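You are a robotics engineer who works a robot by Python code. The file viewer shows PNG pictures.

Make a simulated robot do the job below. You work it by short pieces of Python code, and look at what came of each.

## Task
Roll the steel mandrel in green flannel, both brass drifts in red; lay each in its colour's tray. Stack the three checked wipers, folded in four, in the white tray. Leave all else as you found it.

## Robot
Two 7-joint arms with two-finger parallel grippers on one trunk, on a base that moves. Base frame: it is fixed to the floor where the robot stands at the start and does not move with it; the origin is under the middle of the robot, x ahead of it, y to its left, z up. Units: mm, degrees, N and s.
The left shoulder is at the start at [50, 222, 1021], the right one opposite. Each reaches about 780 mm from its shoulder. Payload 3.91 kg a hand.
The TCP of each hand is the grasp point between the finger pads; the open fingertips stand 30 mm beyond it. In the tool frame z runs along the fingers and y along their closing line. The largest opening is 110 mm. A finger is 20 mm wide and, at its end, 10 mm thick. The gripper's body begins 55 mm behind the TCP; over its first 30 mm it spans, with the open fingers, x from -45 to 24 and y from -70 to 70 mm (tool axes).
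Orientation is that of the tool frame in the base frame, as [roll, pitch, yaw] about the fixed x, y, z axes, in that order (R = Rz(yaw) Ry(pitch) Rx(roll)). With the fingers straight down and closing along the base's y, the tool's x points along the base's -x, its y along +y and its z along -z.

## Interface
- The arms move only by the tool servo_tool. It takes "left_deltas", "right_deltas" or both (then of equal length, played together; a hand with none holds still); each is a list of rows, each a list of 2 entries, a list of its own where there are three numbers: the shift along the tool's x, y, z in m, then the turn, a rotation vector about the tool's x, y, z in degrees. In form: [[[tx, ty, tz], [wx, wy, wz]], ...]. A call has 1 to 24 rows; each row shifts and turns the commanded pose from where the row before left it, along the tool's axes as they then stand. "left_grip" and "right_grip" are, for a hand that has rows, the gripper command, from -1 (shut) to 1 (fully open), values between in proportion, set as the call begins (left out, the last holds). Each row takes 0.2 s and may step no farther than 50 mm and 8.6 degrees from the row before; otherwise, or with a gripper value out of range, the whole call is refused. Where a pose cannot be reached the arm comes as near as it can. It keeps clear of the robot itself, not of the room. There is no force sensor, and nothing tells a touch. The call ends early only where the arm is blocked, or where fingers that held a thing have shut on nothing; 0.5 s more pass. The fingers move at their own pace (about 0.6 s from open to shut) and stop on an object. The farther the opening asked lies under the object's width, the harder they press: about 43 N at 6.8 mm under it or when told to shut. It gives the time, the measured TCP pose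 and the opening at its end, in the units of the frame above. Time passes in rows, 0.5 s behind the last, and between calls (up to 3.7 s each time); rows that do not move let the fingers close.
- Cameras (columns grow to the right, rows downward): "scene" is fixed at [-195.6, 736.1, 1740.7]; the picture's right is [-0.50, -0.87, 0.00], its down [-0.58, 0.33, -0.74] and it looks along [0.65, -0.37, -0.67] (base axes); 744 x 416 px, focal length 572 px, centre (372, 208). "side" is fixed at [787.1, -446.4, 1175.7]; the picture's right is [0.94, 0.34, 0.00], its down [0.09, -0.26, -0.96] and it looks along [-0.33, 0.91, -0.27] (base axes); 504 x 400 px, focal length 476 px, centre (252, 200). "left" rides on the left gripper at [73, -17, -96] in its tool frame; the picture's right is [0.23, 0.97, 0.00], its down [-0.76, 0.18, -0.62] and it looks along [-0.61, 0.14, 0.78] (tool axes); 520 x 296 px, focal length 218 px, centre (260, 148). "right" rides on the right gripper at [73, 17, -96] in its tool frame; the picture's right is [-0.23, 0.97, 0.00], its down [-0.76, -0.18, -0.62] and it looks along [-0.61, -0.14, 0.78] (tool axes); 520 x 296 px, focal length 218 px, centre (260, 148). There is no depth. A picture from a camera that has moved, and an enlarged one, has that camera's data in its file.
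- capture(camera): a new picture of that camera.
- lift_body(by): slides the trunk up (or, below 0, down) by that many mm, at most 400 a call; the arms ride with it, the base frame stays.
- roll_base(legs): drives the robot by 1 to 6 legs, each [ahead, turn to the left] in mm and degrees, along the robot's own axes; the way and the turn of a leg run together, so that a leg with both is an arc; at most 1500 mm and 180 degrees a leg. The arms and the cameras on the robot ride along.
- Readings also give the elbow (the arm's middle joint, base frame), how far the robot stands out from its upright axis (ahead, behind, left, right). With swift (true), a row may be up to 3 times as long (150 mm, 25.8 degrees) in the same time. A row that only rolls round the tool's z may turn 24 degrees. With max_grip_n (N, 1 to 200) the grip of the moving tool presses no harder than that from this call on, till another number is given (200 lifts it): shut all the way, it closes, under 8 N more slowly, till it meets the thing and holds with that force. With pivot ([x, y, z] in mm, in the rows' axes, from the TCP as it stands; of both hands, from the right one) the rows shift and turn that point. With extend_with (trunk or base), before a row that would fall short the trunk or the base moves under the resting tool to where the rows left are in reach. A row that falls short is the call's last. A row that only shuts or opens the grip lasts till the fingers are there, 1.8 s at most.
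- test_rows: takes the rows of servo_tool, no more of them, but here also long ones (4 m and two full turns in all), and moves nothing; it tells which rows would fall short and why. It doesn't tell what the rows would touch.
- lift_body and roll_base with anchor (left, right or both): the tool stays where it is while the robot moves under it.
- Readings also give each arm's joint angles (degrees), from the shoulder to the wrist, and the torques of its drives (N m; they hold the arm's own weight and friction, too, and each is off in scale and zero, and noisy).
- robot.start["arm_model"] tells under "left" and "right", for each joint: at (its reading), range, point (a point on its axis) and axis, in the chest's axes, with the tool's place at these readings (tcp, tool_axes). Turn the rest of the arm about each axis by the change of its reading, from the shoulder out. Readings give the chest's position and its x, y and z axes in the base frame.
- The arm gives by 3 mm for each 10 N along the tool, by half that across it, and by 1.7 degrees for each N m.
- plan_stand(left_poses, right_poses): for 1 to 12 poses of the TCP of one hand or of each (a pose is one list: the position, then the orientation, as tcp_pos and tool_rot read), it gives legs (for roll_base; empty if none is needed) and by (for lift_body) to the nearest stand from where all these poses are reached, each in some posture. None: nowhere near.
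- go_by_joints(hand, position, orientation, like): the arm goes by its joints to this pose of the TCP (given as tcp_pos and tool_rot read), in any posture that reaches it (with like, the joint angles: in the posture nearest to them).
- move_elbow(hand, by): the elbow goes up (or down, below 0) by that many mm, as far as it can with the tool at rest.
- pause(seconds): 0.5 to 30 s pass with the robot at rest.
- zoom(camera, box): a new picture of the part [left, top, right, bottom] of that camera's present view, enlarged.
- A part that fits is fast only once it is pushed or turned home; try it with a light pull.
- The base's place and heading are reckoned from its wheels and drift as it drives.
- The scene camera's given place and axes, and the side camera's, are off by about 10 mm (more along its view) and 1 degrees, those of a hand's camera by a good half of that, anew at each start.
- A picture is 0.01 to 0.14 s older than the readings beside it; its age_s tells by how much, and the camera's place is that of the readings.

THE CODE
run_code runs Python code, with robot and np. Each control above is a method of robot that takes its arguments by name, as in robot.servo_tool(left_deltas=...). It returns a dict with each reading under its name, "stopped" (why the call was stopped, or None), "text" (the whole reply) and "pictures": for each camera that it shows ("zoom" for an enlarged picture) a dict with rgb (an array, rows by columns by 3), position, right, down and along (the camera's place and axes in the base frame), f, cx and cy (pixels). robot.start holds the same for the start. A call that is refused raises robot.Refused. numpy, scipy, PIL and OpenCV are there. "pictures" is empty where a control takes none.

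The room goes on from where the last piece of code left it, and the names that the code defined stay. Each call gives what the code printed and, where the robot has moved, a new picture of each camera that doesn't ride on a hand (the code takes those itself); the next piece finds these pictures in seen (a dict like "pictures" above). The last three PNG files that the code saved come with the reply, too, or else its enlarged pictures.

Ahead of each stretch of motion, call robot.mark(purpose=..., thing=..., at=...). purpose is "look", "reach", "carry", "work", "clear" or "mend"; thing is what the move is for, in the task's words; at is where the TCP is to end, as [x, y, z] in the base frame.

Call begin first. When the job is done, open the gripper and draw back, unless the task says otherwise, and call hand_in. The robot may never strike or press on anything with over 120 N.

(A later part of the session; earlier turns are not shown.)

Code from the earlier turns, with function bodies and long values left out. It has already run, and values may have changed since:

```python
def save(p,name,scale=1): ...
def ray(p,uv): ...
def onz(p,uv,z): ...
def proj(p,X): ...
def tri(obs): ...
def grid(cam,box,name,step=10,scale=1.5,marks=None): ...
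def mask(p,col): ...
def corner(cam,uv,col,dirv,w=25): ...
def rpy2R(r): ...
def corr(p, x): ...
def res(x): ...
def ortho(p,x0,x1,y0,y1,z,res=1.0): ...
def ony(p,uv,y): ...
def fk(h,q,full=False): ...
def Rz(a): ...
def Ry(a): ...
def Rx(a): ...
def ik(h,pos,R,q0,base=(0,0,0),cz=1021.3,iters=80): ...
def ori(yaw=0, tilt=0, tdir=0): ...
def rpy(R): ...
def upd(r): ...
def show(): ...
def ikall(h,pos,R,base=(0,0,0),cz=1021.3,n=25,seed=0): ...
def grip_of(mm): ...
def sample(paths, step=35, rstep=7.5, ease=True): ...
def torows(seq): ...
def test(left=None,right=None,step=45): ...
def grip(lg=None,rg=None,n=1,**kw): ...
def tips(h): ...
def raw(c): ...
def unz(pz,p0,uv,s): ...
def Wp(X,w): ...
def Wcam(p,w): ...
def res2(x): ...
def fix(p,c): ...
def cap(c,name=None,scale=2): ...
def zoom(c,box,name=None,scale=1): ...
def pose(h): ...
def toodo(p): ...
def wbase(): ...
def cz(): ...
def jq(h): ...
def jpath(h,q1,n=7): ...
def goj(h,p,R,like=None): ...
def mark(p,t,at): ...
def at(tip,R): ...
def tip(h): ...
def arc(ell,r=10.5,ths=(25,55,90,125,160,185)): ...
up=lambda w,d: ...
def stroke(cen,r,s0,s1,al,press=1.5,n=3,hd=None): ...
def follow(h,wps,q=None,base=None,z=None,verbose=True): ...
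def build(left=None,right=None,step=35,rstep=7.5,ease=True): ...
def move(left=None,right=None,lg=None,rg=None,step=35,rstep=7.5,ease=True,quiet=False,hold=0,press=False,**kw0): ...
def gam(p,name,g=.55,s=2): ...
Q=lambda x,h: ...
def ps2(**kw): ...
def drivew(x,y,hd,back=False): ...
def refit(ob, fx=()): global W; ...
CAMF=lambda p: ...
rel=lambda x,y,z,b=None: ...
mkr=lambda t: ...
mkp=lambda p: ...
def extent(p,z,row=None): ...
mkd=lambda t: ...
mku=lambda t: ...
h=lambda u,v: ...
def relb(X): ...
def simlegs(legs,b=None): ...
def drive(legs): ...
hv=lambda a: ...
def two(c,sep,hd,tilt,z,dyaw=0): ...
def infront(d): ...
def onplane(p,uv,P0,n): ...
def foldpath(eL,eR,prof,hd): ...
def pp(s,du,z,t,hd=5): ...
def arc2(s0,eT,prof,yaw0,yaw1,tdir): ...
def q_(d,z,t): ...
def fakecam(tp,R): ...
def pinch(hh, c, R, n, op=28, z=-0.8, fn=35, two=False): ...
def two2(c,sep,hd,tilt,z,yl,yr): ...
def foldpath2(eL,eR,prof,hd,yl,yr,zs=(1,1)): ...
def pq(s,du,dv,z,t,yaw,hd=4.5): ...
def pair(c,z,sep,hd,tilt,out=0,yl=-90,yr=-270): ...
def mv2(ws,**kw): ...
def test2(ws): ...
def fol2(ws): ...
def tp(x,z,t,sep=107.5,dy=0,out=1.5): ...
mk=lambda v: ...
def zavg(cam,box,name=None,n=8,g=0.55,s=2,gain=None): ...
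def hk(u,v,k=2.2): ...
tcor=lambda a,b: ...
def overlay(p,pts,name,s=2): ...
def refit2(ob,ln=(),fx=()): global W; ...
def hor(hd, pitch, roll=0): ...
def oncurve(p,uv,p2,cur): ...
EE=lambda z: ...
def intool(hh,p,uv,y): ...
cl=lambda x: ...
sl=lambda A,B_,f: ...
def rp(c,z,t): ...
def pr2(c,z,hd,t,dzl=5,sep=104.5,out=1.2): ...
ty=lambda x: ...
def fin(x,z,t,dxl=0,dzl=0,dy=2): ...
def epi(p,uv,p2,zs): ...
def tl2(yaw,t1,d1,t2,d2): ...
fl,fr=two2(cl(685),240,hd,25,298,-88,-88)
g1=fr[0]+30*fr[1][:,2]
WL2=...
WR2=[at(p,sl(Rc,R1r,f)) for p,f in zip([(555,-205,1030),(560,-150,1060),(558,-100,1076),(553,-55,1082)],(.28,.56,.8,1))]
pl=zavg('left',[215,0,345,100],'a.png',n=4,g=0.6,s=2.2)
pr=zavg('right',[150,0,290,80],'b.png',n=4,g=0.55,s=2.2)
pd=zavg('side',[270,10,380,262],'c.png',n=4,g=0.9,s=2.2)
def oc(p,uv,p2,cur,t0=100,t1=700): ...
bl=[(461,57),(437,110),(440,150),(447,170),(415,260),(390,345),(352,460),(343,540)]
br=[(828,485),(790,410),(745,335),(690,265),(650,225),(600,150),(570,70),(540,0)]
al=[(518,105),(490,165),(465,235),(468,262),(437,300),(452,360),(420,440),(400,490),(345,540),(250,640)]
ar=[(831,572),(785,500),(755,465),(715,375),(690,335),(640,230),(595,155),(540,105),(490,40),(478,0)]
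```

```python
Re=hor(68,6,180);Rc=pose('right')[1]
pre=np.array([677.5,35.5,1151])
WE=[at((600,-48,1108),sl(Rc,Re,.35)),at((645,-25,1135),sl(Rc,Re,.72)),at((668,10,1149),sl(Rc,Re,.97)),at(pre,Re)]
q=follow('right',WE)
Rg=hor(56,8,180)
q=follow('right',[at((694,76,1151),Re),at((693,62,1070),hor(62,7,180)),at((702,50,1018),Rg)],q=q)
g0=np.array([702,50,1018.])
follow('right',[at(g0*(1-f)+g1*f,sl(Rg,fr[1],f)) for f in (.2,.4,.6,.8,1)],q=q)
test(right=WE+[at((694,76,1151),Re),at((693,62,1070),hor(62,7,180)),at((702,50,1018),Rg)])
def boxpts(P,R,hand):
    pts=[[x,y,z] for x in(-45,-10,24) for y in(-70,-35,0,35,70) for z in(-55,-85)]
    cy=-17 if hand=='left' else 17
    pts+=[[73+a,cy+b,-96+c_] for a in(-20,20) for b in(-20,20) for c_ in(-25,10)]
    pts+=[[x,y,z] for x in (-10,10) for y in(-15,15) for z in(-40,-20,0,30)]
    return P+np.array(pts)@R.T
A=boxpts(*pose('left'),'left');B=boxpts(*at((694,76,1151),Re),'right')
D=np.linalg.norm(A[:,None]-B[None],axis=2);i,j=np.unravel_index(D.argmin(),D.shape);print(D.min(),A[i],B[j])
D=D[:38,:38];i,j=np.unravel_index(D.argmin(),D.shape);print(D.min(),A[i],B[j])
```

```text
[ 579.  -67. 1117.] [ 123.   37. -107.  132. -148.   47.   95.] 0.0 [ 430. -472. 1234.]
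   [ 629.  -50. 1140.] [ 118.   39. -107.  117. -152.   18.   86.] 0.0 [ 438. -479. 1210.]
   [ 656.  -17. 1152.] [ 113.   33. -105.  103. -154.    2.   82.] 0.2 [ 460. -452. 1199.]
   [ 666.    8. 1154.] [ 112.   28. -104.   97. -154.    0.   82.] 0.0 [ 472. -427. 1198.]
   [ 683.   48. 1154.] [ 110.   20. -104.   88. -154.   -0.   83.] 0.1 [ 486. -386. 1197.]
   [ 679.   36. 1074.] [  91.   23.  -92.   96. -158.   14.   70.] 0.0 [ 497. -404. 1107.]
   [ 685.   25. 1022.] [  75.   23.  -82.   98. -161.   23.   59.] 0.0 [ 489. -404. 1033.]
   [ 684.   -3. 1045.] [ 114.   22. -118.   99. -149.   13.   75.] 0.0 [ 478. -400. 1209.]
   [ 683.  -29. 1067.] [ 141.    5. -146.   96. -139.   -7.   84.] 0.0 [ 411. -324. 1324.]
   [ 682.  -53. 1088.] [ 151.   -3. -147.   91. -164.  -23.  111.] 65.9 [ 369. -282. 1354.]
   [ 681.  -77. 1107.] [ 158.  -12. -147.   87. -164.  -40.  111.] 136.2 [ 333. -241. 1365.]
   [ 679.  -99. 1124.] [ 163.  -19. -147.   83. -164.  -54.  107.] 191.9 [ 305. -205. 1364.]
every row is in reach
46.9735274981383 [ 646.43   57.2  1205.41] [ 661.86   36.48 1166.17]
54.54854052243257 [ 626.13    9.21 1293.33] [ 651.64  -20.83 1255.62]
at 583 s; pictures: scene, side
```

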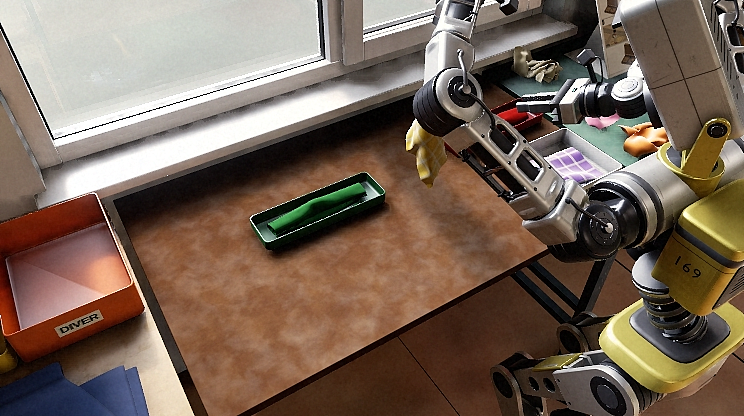

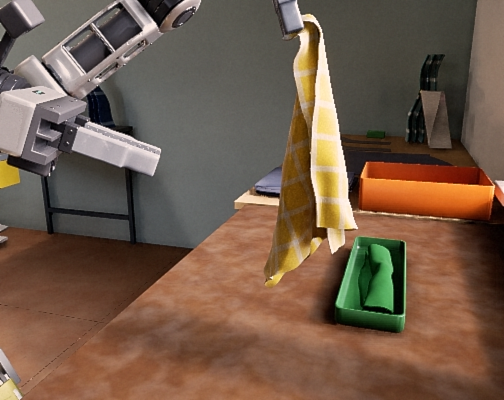

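```python
Re=hor(57,11,180)
u=hv(57);v=hv(147)
gapc=np.array([668.5,60.5,1151]);cen=gapc-17*v
print('Wb',(np.array([679,60,1151])-cen)@np.array([u,v]).T,'Wa',(np.array([658,61,1151])-cen)@np.array([u,v]).T)
pre=cen-17*u+[0,0,3]
print(pre)
WE=[at((598,-42,1108),sl(Rc,Re,.35)),at((638,-15,1138),sl(Rc,Re,.72)),at(pre-20*u+[0,0,1],sl(Rc,Re,.97)),at(pre,Re)]
q=follow('right',WE)
Rg=hor(50,12,180)
WS=[at(cen+24*u-[0,0,3],Re),at((696,63,1070),hor(54,11,180)),at((704,49,1018),Rg)]
q=follow('right',WS,q=q)
g0=np.array([704,49,1018.])
Rm=sl(hor(22,20,180),fr[1],.3)
print('spread')
follow('right',[at(g0*.8+g1*.2,sl(Rg,Rm,.55)),at(g0*.6+g1*.4,Rm)]+[at(g0*(1-f)+g1*f,sl(Rm,fr[1],(f-.4)/.6)) for f in (.55,.7,.85,1)],q=q)
test(right=WE+WS)
A=boxpts(*pose('left'),'left');B=boxpts(*WS[0],'right')
D=np.linalg.norm(A[:,None]-B[None],axis=2);i,j=np.unravel_index(D.argmin(),D.shape);print(D.min(),A[i],B[j])
D=D[:38,:38];i,j=np.unravel_index(D.argmin(),D.shape);print(D.min(),A[i],B[j])
```

```text
Wb [5.3  7.92] Wa [-5.3  26.08]
[ 673.5    36.98 1154.  ]
   [ 576.  -60. 1117.] [ 125.   33. -107.  132. -144.   53.   97.] 0.0 [ 435. -452. 1248.]
   [ 619.  -37. 1145.] [ 123.   34. -107.  119. -146.   32.   88.] 0.0 [ 439. -455. 1237.]
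   [ 646.   -4. 1161.] [ 121.   29. -107.  108. -146.   19.   85.] 0.2 [ 454. -431. 1235.]
   [ 657.   12. 1160.] [ 119.   25. -107.  103. -147.   17.   85.] 0.0 [ 462. -415. 1232.]
   [ 680.   47. 1154.] [ 117.   18. -107.   94. -147.   16.   84.] 0.1 [ 476. -377. 1227.]
   [ 679.   39. 1076.] [  96.   21.  -95.   99. -158.   27.   77.] 0.0 [ 500. -391. 1130.]
   [ 685.   27. 1024.] [  81.   22.  -86.  100. -163.   33.   67.] 0.0 [ 496. -396. 1058.]
spread
   [ 680.    2. 1047.] [ 110.   19. -107.  103. -142.   42.   74.] 0.0 [ 489. -381. 1193.]
   [ 677.  -21. 1067.] [ 120.   15. -110.  102. -121.   51.   62.] 0.0 [ 471. -366. 1243.]
   [ 678.  -42. 1082.] [ 124.   17. -110.   98. -101.   51.   33.] 0.0 [ 460. -376. 1258.]
   [ 678.  -62. 1097.] [ 125.   17. -108.   91.  -87.   59.    8.] 0.0 [ 456. -376. 1264.]
   [ 679.  -81. 1111.] [ 126.   15. -107.   84.  -79.   69.  -13.] 0.3 [ 454. -367. 1270.]
   [ 679.  -99. 1124.] [ 127.   12. -107.   78.  -75.   79.  -31.] 0.2 [ 452. -351. 1277.]
every row is in reach
38.99794829065277 [ 626.13    9.21 1293.33] [ 640.96   -7.61 1261.43]
38.99794829065277 [ 626.13    9.21 1293.33] [ 640.96   -7.61 1261.43]
at 583 s; pictures: scene, side
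```

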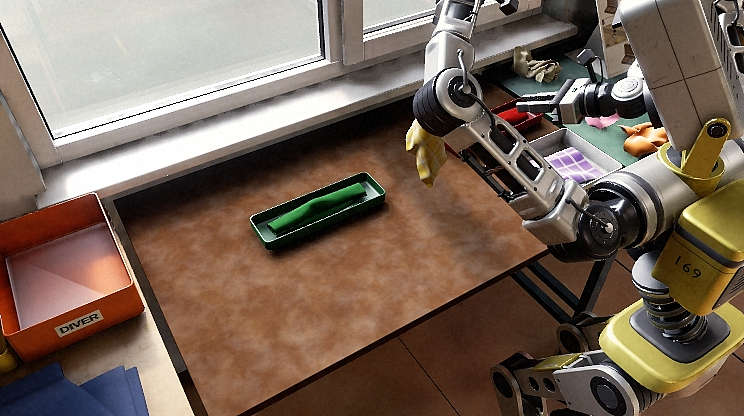

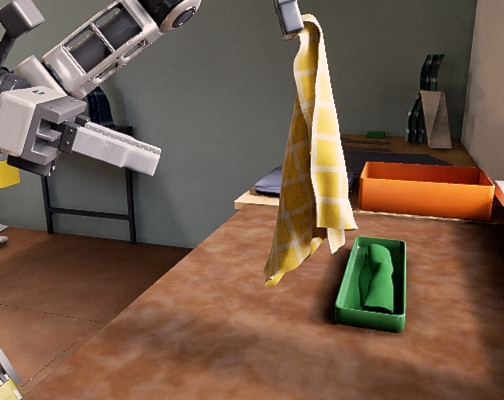

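```python
Re=hor(57,9,180);pre=cen-17*u+[0,0,1]
WE=[at((598,-42,1108),sl(Rc,Re,.35)),at((638,-15,1137),sl(Rc,Re,.72)),at(pre-20*u+[0,0,0],sl(Rc,Re,.97)),at(pre,Re)]
mark('reach','yellow checked wiper',[702,48,1018])
move(right=WE,step=26,rstep=7)
pl=zavg('left',[190,0,350,140],'a.png',n=3,g=0.6,s=2.2)
pr=zavg('right',[170,20,350,170],'b.png',n=3,g=0.55,s=2.2)
pd=zavg('side',[250,10,360,150],'c.png',n=3,g=0.9,s=2.2)
print(tips('right'))
```

```text
right tip [ 673.71   37.24 1151.86] err [ 0.07  0.36 -0.09] rot err 0.4 open 23.5 q [ 111.   27.  -99.  104. -146.   22.   76.] el [407.9, -437.0, 1198.0]
{'r+1+1': array([ 684.4 ,   32.09, 1161.72]), 'r+1-1': array([ 664.77,   45.01, 1161.74]), 'r-1+1': array([ 682.65,   29.46, 1141.97]), 'r-1-1': array([ 663.02,   42.38, 1141.99])}
at 585 s; pictures: scene, side, a.png, b.png, c.png
```

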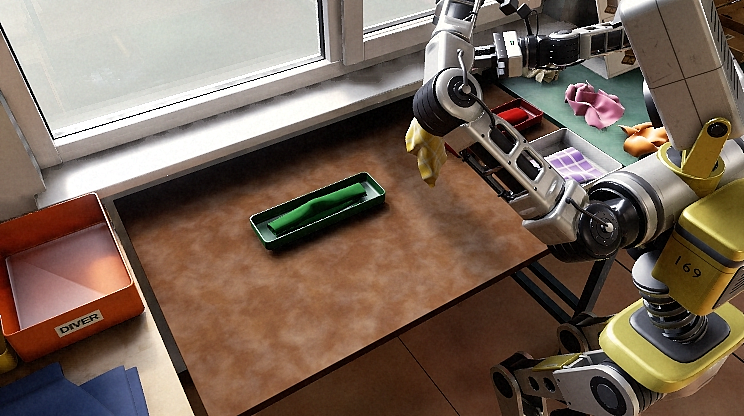

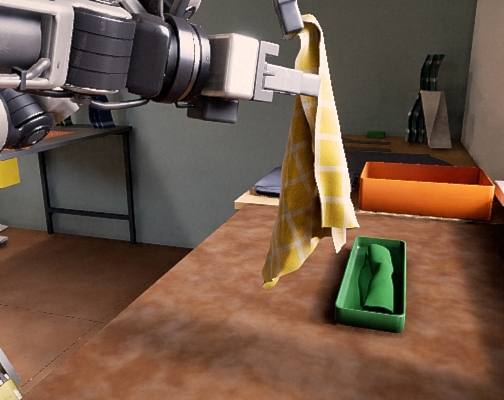

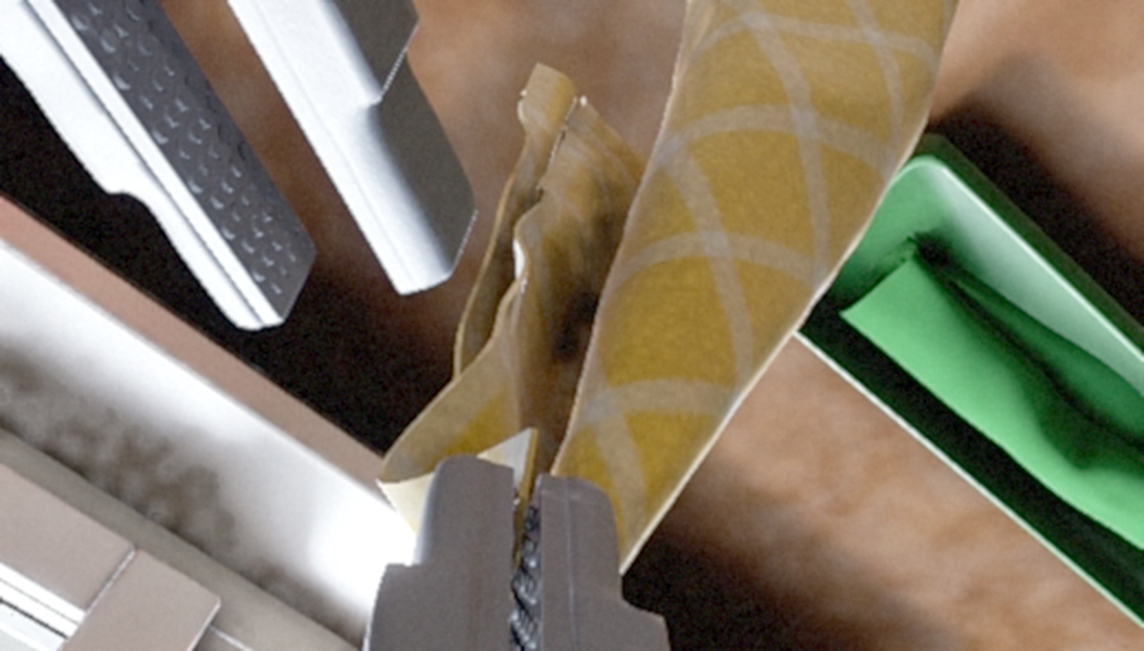

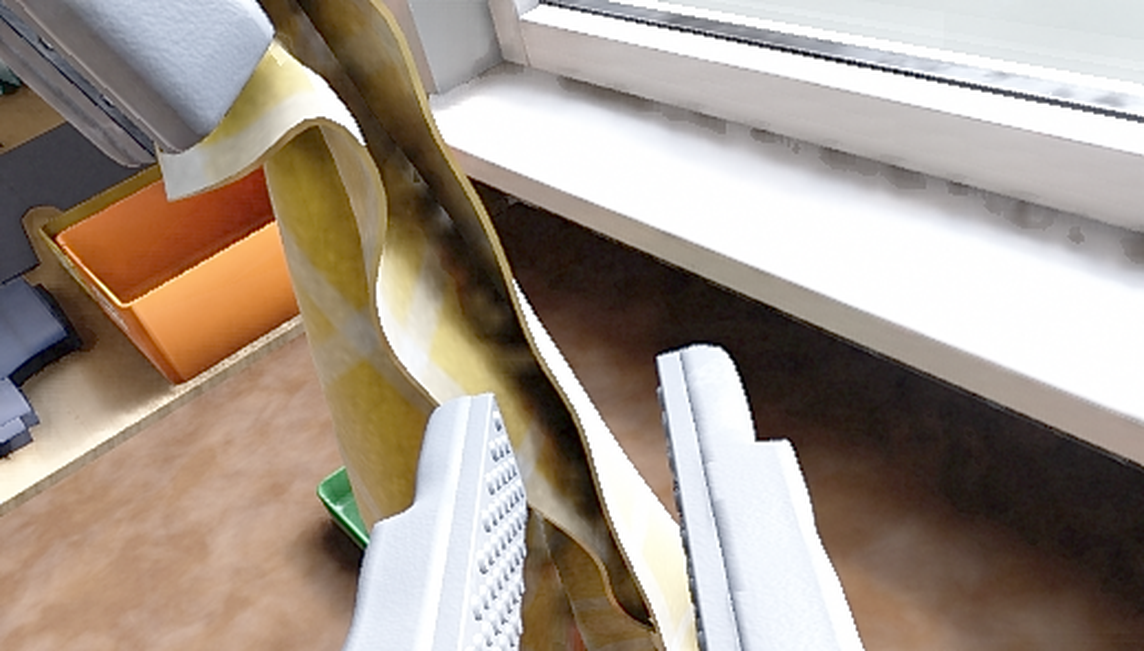

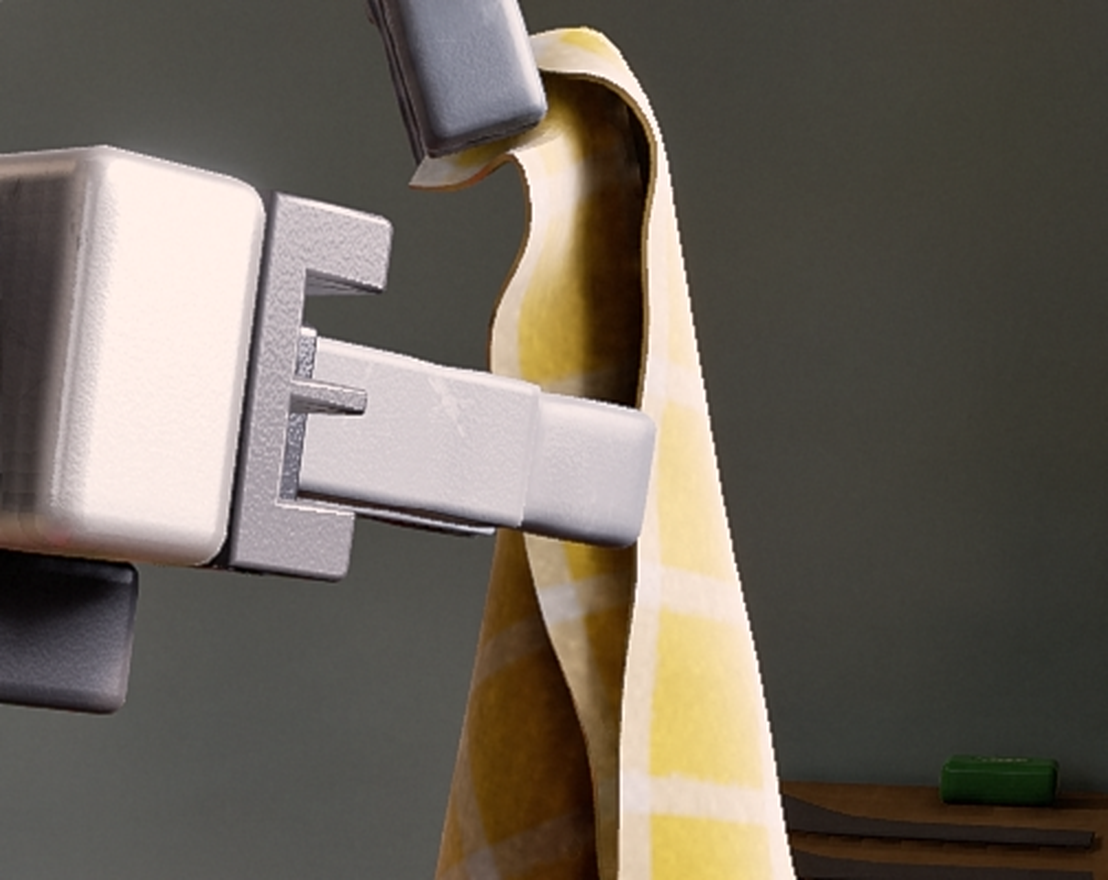

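```python
P_,R_=pose('right');tp=tip('right')
tl=lambda X:(R_.T@(X-tp)).round(1)
br=[(375,0),(410,50),(430,115),(470,190),(510,275),(530,340),(578,420),(602,500),(648,610),(662,650)]
ar=[(320,120),(370,160),(385,210),(376,290),(390,350),(430,400),(530,505),(600,560),(612,595),(655,630)]
for uu in [(645,260),(643,340),(640,400),(635,560),(625,680),(618,800)]:
    X,e,U=oc(pd,hk(*uu),pr,br,400,650);print('b',uu,X.round(1),e,U.round(0),tl(X))
for uu in [(490,340),(525,540),(545,620),(590,760)]:
    X,e,U=oc(pd,hk(*uu),pr,ar,400,650);print('a',uu,X.round(1),e,U.round(0),tl(X))
print({k:(proj(pd,v_)*2.2).round(0) for k,v_ in tips('right').items()})
print({k:(proj(pr,v_)*2.2).round(0) for k,v_ in tips('right').items()})
print({k:(proj(pl,v_)*2.2).round(0) for k,v_ in tips('right').items()})
```

```text
b (645, 260) [ 680.1   69.4 1186.5] 0.1 [441. 136.] [ 39.  -12.3  24.5]
b (643, 340) [ 681.    65.8 1173.6] 0.3 [482. 217.] [25.9 -9.6 24.1]
b (640, 400) [ 681.5   62.9 1164. ] 0.4 [510. 274.] [16.  -7.6 23.5]
b (635, 560) [ 682.6   58.  1138.1] 0.2 [568. 404.] [-10.1  -4.   24.2]
b (625, 680) [ 682.3   54.8 1118.4] 0.1 [599. 489.] [-29.9  -2.5  24.4]
b (618, 800) [ 682.5   51.2 1098.6] 0.2 [629. 564.] [-49.9  -0.3  24.8]
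a (490, 340) [ 657.    56.8 1173.7] 0.4 [380. 309.] [ 22.7 -24.7   3.7]
a (525, 540) [ 663.1   59.7 1140.9] 0.4 [471. 444.] [ -8.8 -21.2  14.5]
a (545, 620) [ 667.2   58.9 1127.7] 0.3 [512. 488.] [-21.6 -17.3  18.1]
a (590, 760) [ 676.5   55.6 1104.6] 0.0 [588. 550.] [-44.   -7.7  24.2]
{'r+1+1': array([617., 419.]), 'r+1-1': array([516., 416.]), 'r-1+1': array([598., 547.]), 'r-1-1': array([499., 540.])}
{'r+1+1': array([642., 346.]), 'r+1-1': array([488., 379.]), 'r-1+1': array([664., 458.]), 'r-1-1': array([522., 486.])}
{'r+1+1': array([284., 326.]), 'r+1-1': array([397., 300.]), 'r-1+1': array([321., 253.]), 'r-1-1': array([430., 224.])}
at 585 s; pictures: none, as the robot has not moved
```

```python
def ed(e,hd_,pit,lat,dep):
    R=hor(hd_,pit,180);return at(np.array(e,float)+lat*hv(hd_-90)+dep*R[:,2],R)
WS=[ed((682,60.5,1153),57,9,7.5,-8),ed((682,60.5,1152),57,9,7.5,12),ed((682.6,58,1138),57,9,7.5,20),ed((682.5,51.2,1099),56,10,8,24),ed((683.5,48,1068),54,11,8,26)]
move(right=WS,step=13,rstep=7)
pl=zavg('left',[190,0,350,140],'a.png',n=3,g=0.6,s=2.2)
pr=zavg('right',[170,40,350,190],'b.png',n=3,g=0.55,s=2.2)
pd=zavg('side',[260,110,380,270],'c.png',n=3,g=0.9,s=2.2)
print(tips('right'))
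```

```text
right tip [ 705.02   63.74 1062.68] err [ 0.15 -0.28 -0.36] rot err 0.3 open 23.5 q [  90.   20.  -90.   96. -154.   27.   66.] el [436.0, -406.0, 1102.0]
{'r+1+1': array([ 715.66,   58.44, 1072.52]), 'r+1-1': array([ 696.58,   72.16, 1072.47]), 'r-1+1': array([ 713.46,   55.32, 1052.88]), 'r-1-1': array([ 694.38,   69.04, 1052.84])}
at 590 s; pictures: scene, side, a.png, b.png, c.png
```

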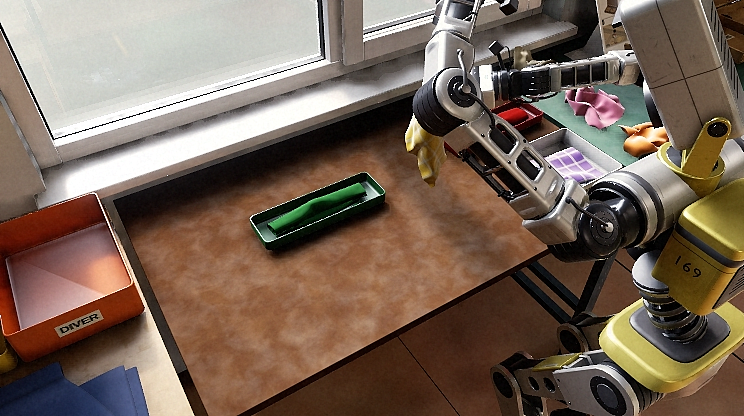

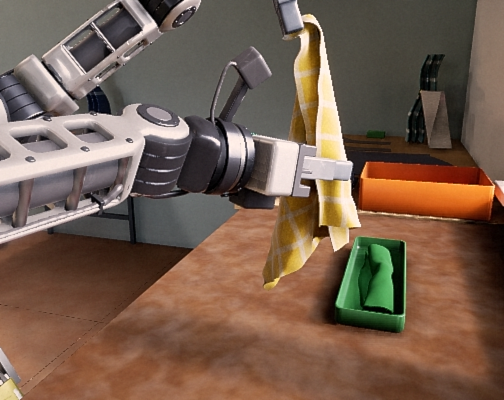

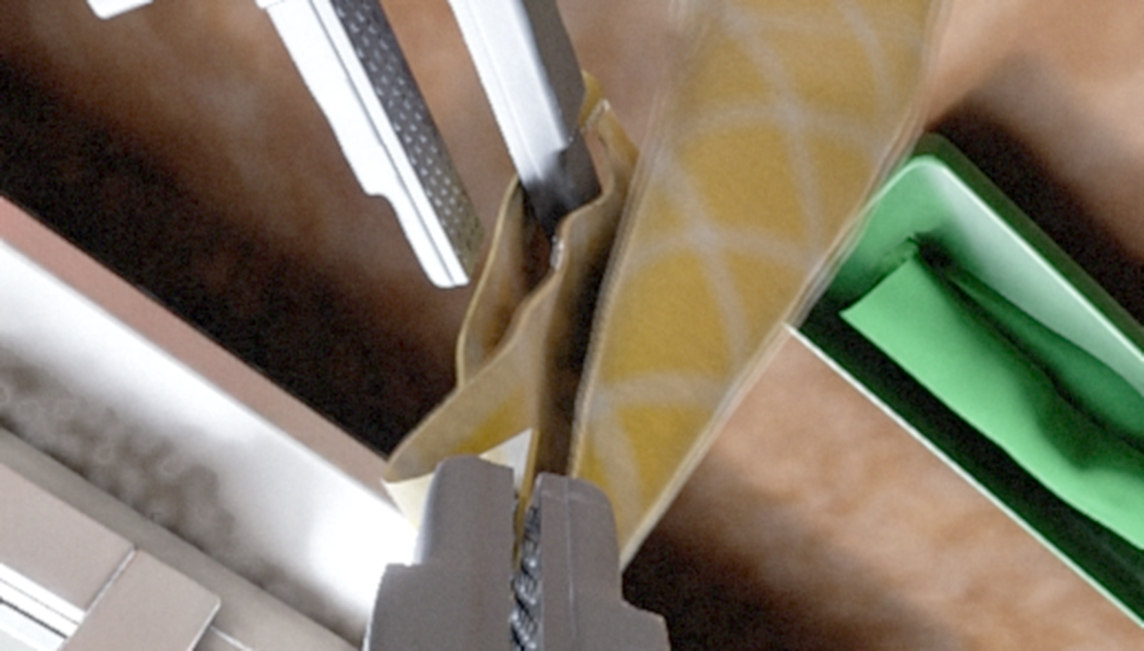

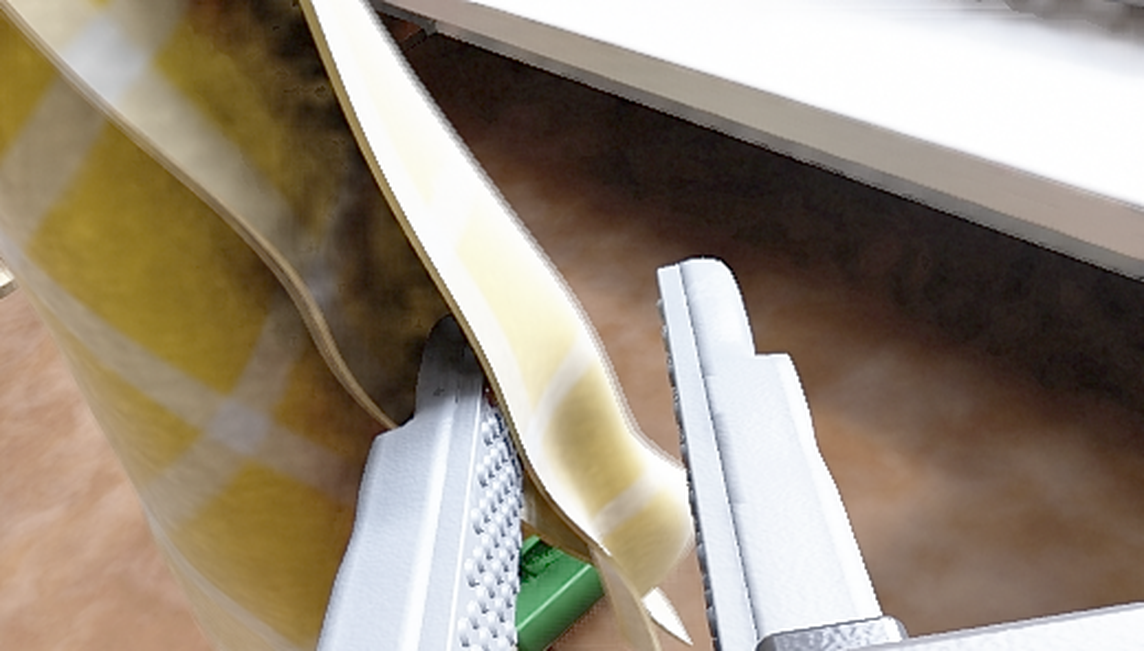

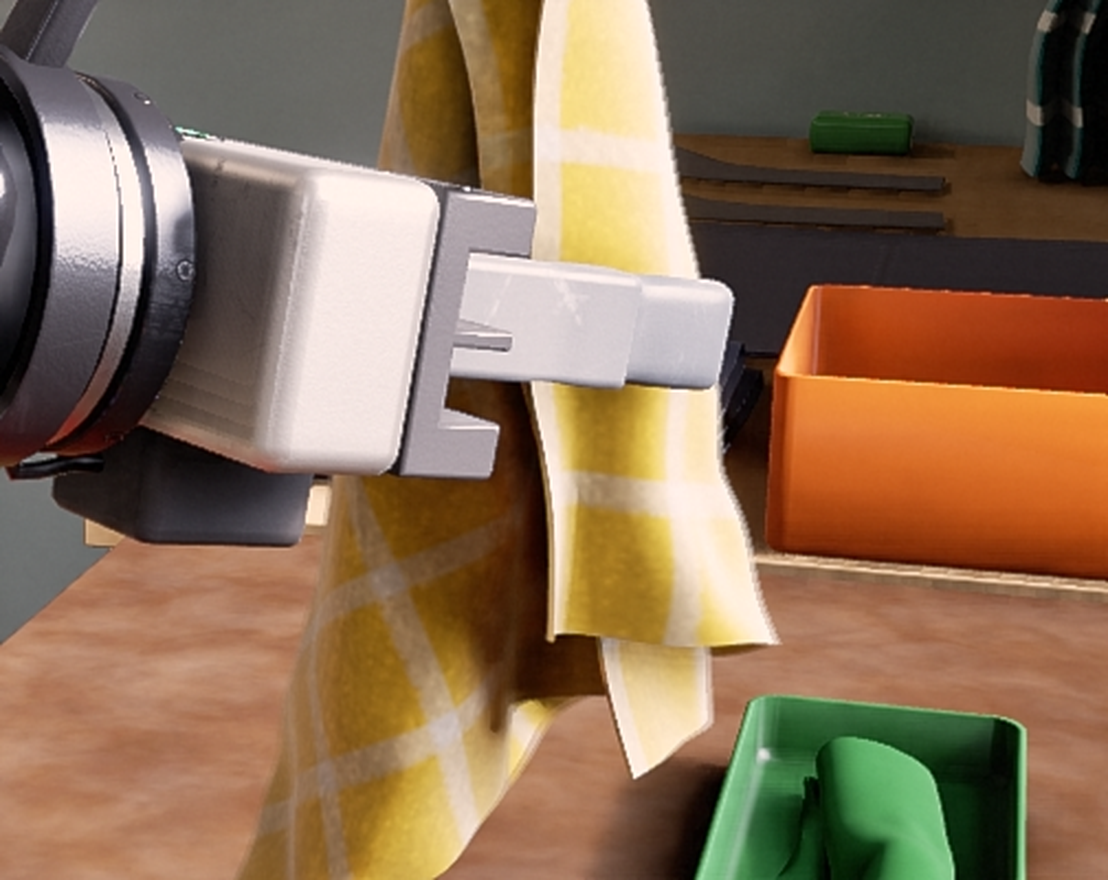

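```python
pr2_=zavg('right',[230,130,330,200],'b.png',n=3,g=0.55,s=2.2)
print(tri([(pl,hk(586,70)),(pd,hk(552,638))]))
br=[(305,0),(360,150),(430,270),(490,370),(530,470),(600,545),(640,610),(660,650)]
P_,R_=pose('right');tp=tip('right')
for uu in [(533,150),(533,250),(530,385),(548,480),(550,570),(552,638)]:
    X,e,U=oc(pd,hk(*uu),pr,br,400,650);print('b',uu,X.round(1),e,U.round(0),tl(X))
print({k:(proj(pd,v_)*2.2).round(0) for k,v_ in tips('right').items()})
```

```text
(array([690.29,  52.37, 999.08]), [0.5, 0.5])
b (533, 150) [ 683.    54.1 1098.2] 0.1 [418. 249.] [ 31.  -12.2 -27.1]
b (533, 250) [ 684.4   50.6 1079.2] 0.1 [492. 373.] [ 11.9  -9.  -25.4]
b (530, 385) [ 685.7   46.1 1053.3] 0.2 [566. 508.] [-14.1  -5.4 -23.4]
b (548, 480) [ 689.9   46.3 1034.2] 0.2 [611. 562.] [-32.3  -2.1 -17.1]
b (550, 570) [ 691.5   44.  1016.4] 0.2 [645. 621.] [-50.    0.5 -14.7]
b (552, 638) [ 692.2   44.9 1001.9] 2.7 [658. 655.] [-64.    0.5 -10.8]
{'r+1+1': array([698., 287.]), 'r+1-1': array([614., 268.]), 'r-1+1': array([679., 387.]), 'r-1-1': array([596., 365.])}
at 590 s; pictures: b.png
```

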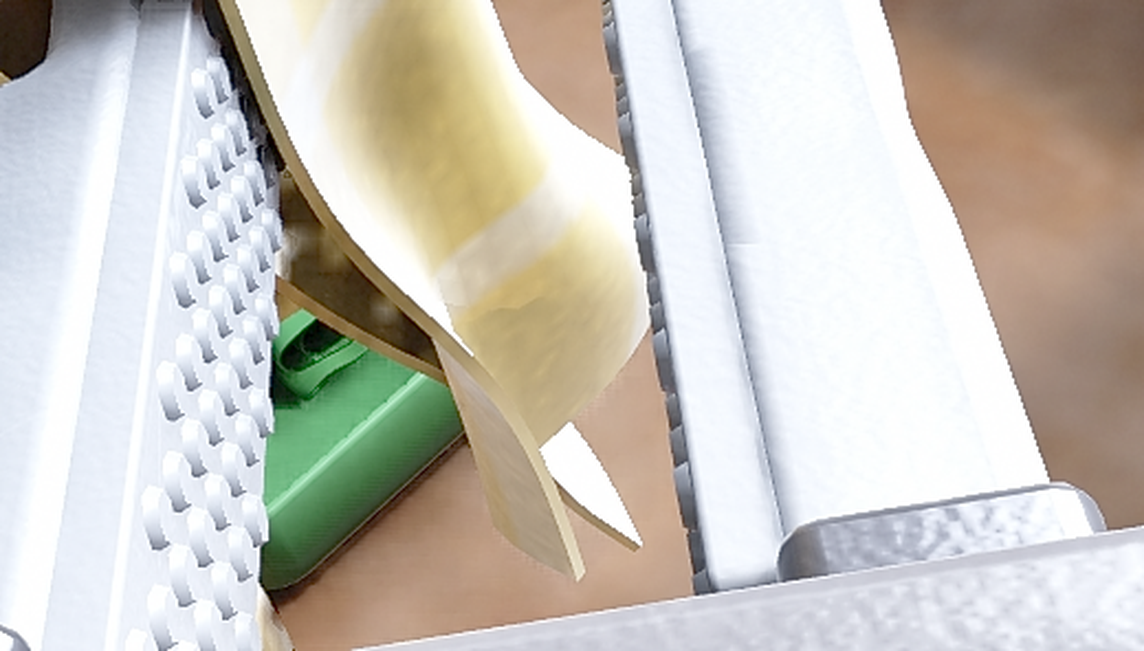

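```python
print(tri([(pr2_,hk(580,580)),(pd,hk(552,638))]))
WS=[ed((689.5,45.5,1040),53,10,6,24),ed((691.5,43.5,1018.5),52,9,5,21)]
move(right=WS,step=13,rstep=7)
pl=zavg('left',[190,0,350,140],'a.png',n=1,g=0.6,s=2.2)
pr=zavg('right',[200,80,350,190],'b.png',n=2,g=0.55,s=2.2)
pd=zavg('side',[280,150,380,270],'c.png',n=2,g=0.9,s=2.2)
print(tips('right'))
```

```text
(array([ 692.24,   43.23, 1002.34]), [0.3, 0.3])
right tip [ 708.77   56.3  1015.51] err [ 0.58 -0.49  0.29] rot err 0.1 open 23.5 q [  72.   20.  -78.   97. -163.   29.   57.] el [424.0, -405.0, 1019.0]
{'r+1+1': array([ 719.01,   50.29, 1025.36]), 'r+1-1': array([ 700.48,   64.75, 1025.41]), 'r-1+1': array([ 717.05,   47.86, 1005.6 ]), 'r-1-1': array([ 698.52,   62.31, 1005.66])}
at 591 s; pictures: scene, side, a.png, b.png, c.png
```

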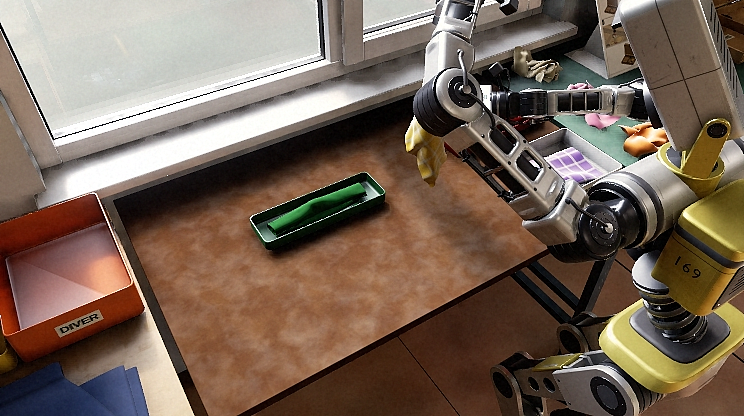

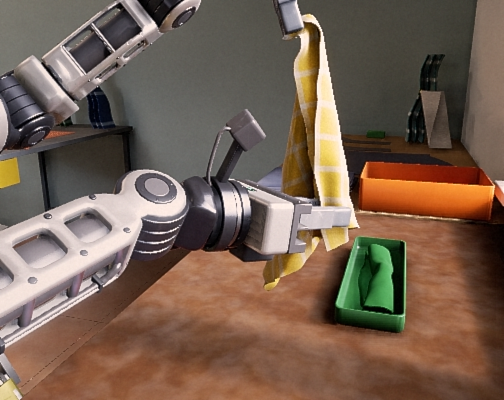

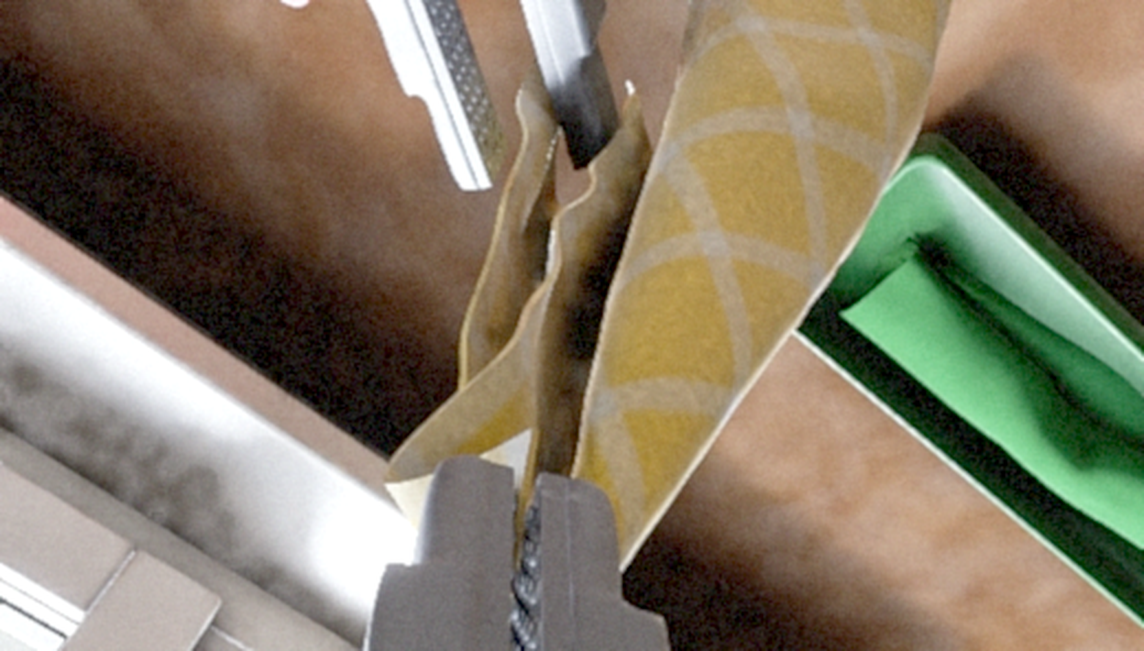

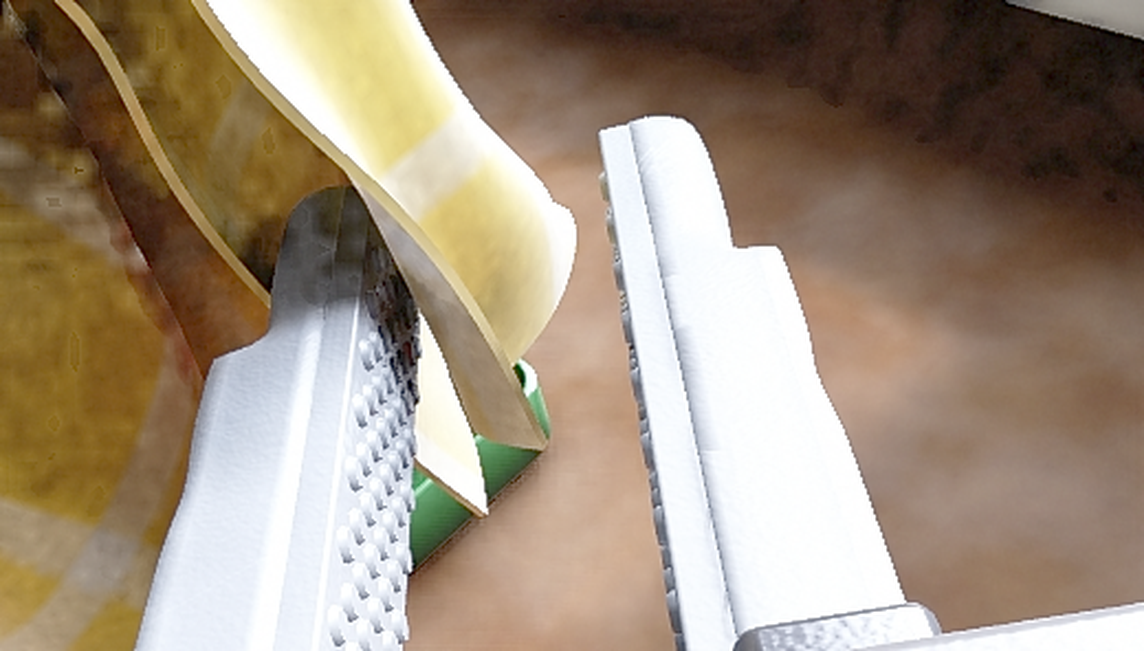

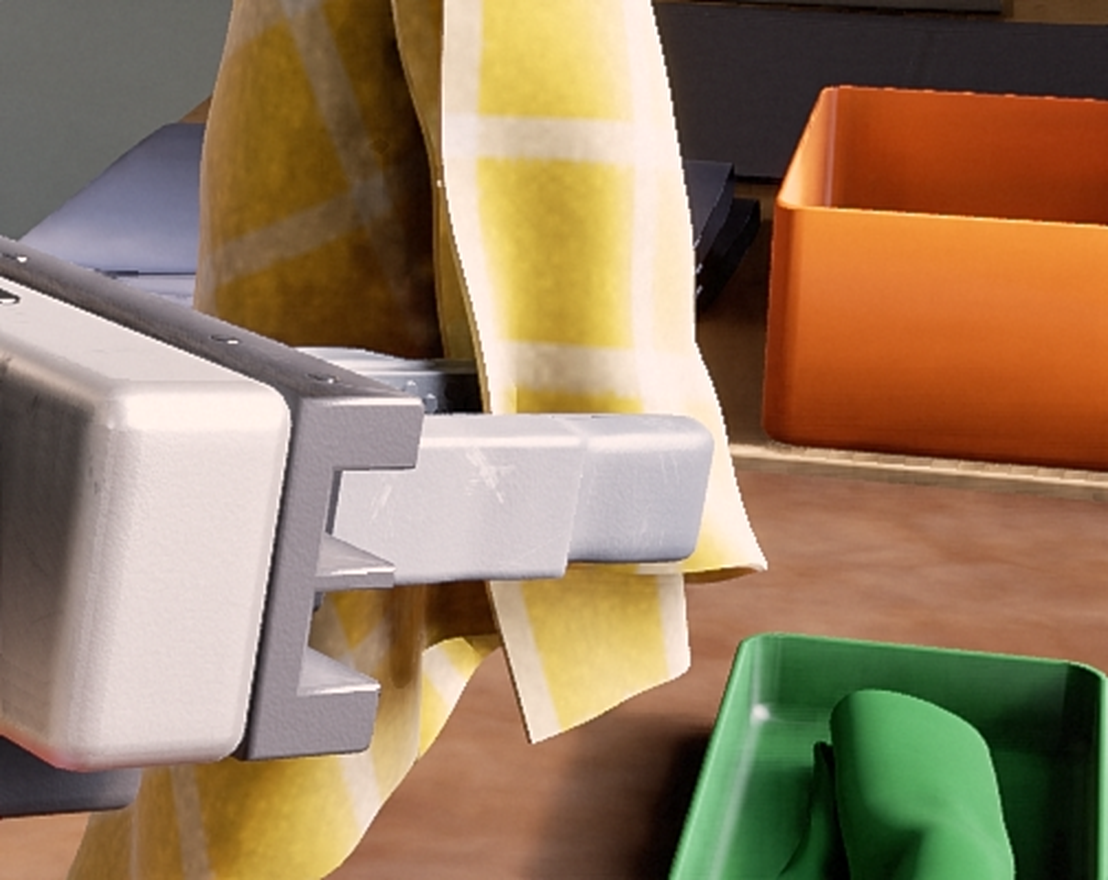

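```python
P_,R_=pose('right');tp=tip('right')
br=[(195,0),(270,90),(350,165),(410,235),(470,305),(510,370),(545,450)]
for uu in [(445,200),(465,290),(482,370),(488,410)]:
    X,e,U=oc(pd,hk(*uu),pr,br,400,650);print('b',uu,X.round(1),e,U.round(0),tl(X))
for y in(-2,0,2): print(y,intool('right',pr,hk(545,450),y))
print(tl(tri([(pl,hk(537,63)),(pr,hk(545,450))])[0]),tri([(pl,hk(537,63)),(pr,hk(545,450))]))
print({k:(proj(pr,v_)*2.2).round(0) for k,v_ in tips('right').items()})
print({k:(proj(pd,v_)*2.2).round(0) for k,v_ in tips('right').items()})
print('bottom edge',[ (z,proj(pd,tp+R_@np.array([z,0,0]))*2.2) for z in (-10,-12,-14,-16)])
```

```text
b (445, 200) [ 684.6   48.2 1055.7] 0.5 [229.  39.] [ 36.4 -14.1 -27.3]
b (465, 290) [ 688.6   45.7 1043. ] 0.2 [333. 150.] [ 23.9  -9.4 -24.8]
b (482, 370) [ 692.    43.8 1031.5] 0.1 [410. 235.] [ 12.6  -5.5 -22.4]
b (488, 410) [ 693.4   42.4 1025.9] 0.1 [445. 276.] [  7.   -3.6 -21.8]
-2 [-40.91  -2.     6.6 ]
0 [-27.15   0.    -9.66]
2 [-13.39   2.   -25.92]
[-20.9   1.3 -16.2] (array([697.87,  40.3 , 997.35]), [0.7, 0.7])
{'r+1+1': array([580., 115.]), 'r+1-1': array([369., 160.]), 'r-1+1': array([611., 269.]), 'r-1-1': array([416., 308.])}
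{'r+1+1': array([671., 415.]), 'r+1-1': array([564., 378.]), 'r-1+1': array([648., 546.]), 'r-1-1': array([543., 504.])}
bottom edge [(-10, array([594.35, 524.5 ])), (-12, array([592.18, 537.23])), (-14, array([590.01, 549.95])), (-16, array([587.84, 562.64]))]
at 591 s; pictures: none, as the robot has not moved
```

```python
move(right=[at(tp-2.5*R_[:,2]-0.5*R_[:,0],R_)],rg=0,ease=False,hold=5,max_grip_n=35)
pl=zavg('left',[190,0,350,140],'a.png',n=1,g=0.6,s=2.2)
pr=zavg('right',[200,80,350,190],'b.png',n=2,g=0.55,s=2.2)
pd=zavg('side',[280,150,380,270],'c.png',n=2,g=0.9,s=2.2)
```

```text
right tip [ 706.81   55.04 1015.11] err [-0.39  0.74 -0.3 ] rot err 0.0 open 2.0 q [  71.   20.  -77.   98. -162.   30.   56.] el [422.0, -405.0, 1014.0]
at 593 s; pictures: scene, side, a.png, b.png, c.png
```

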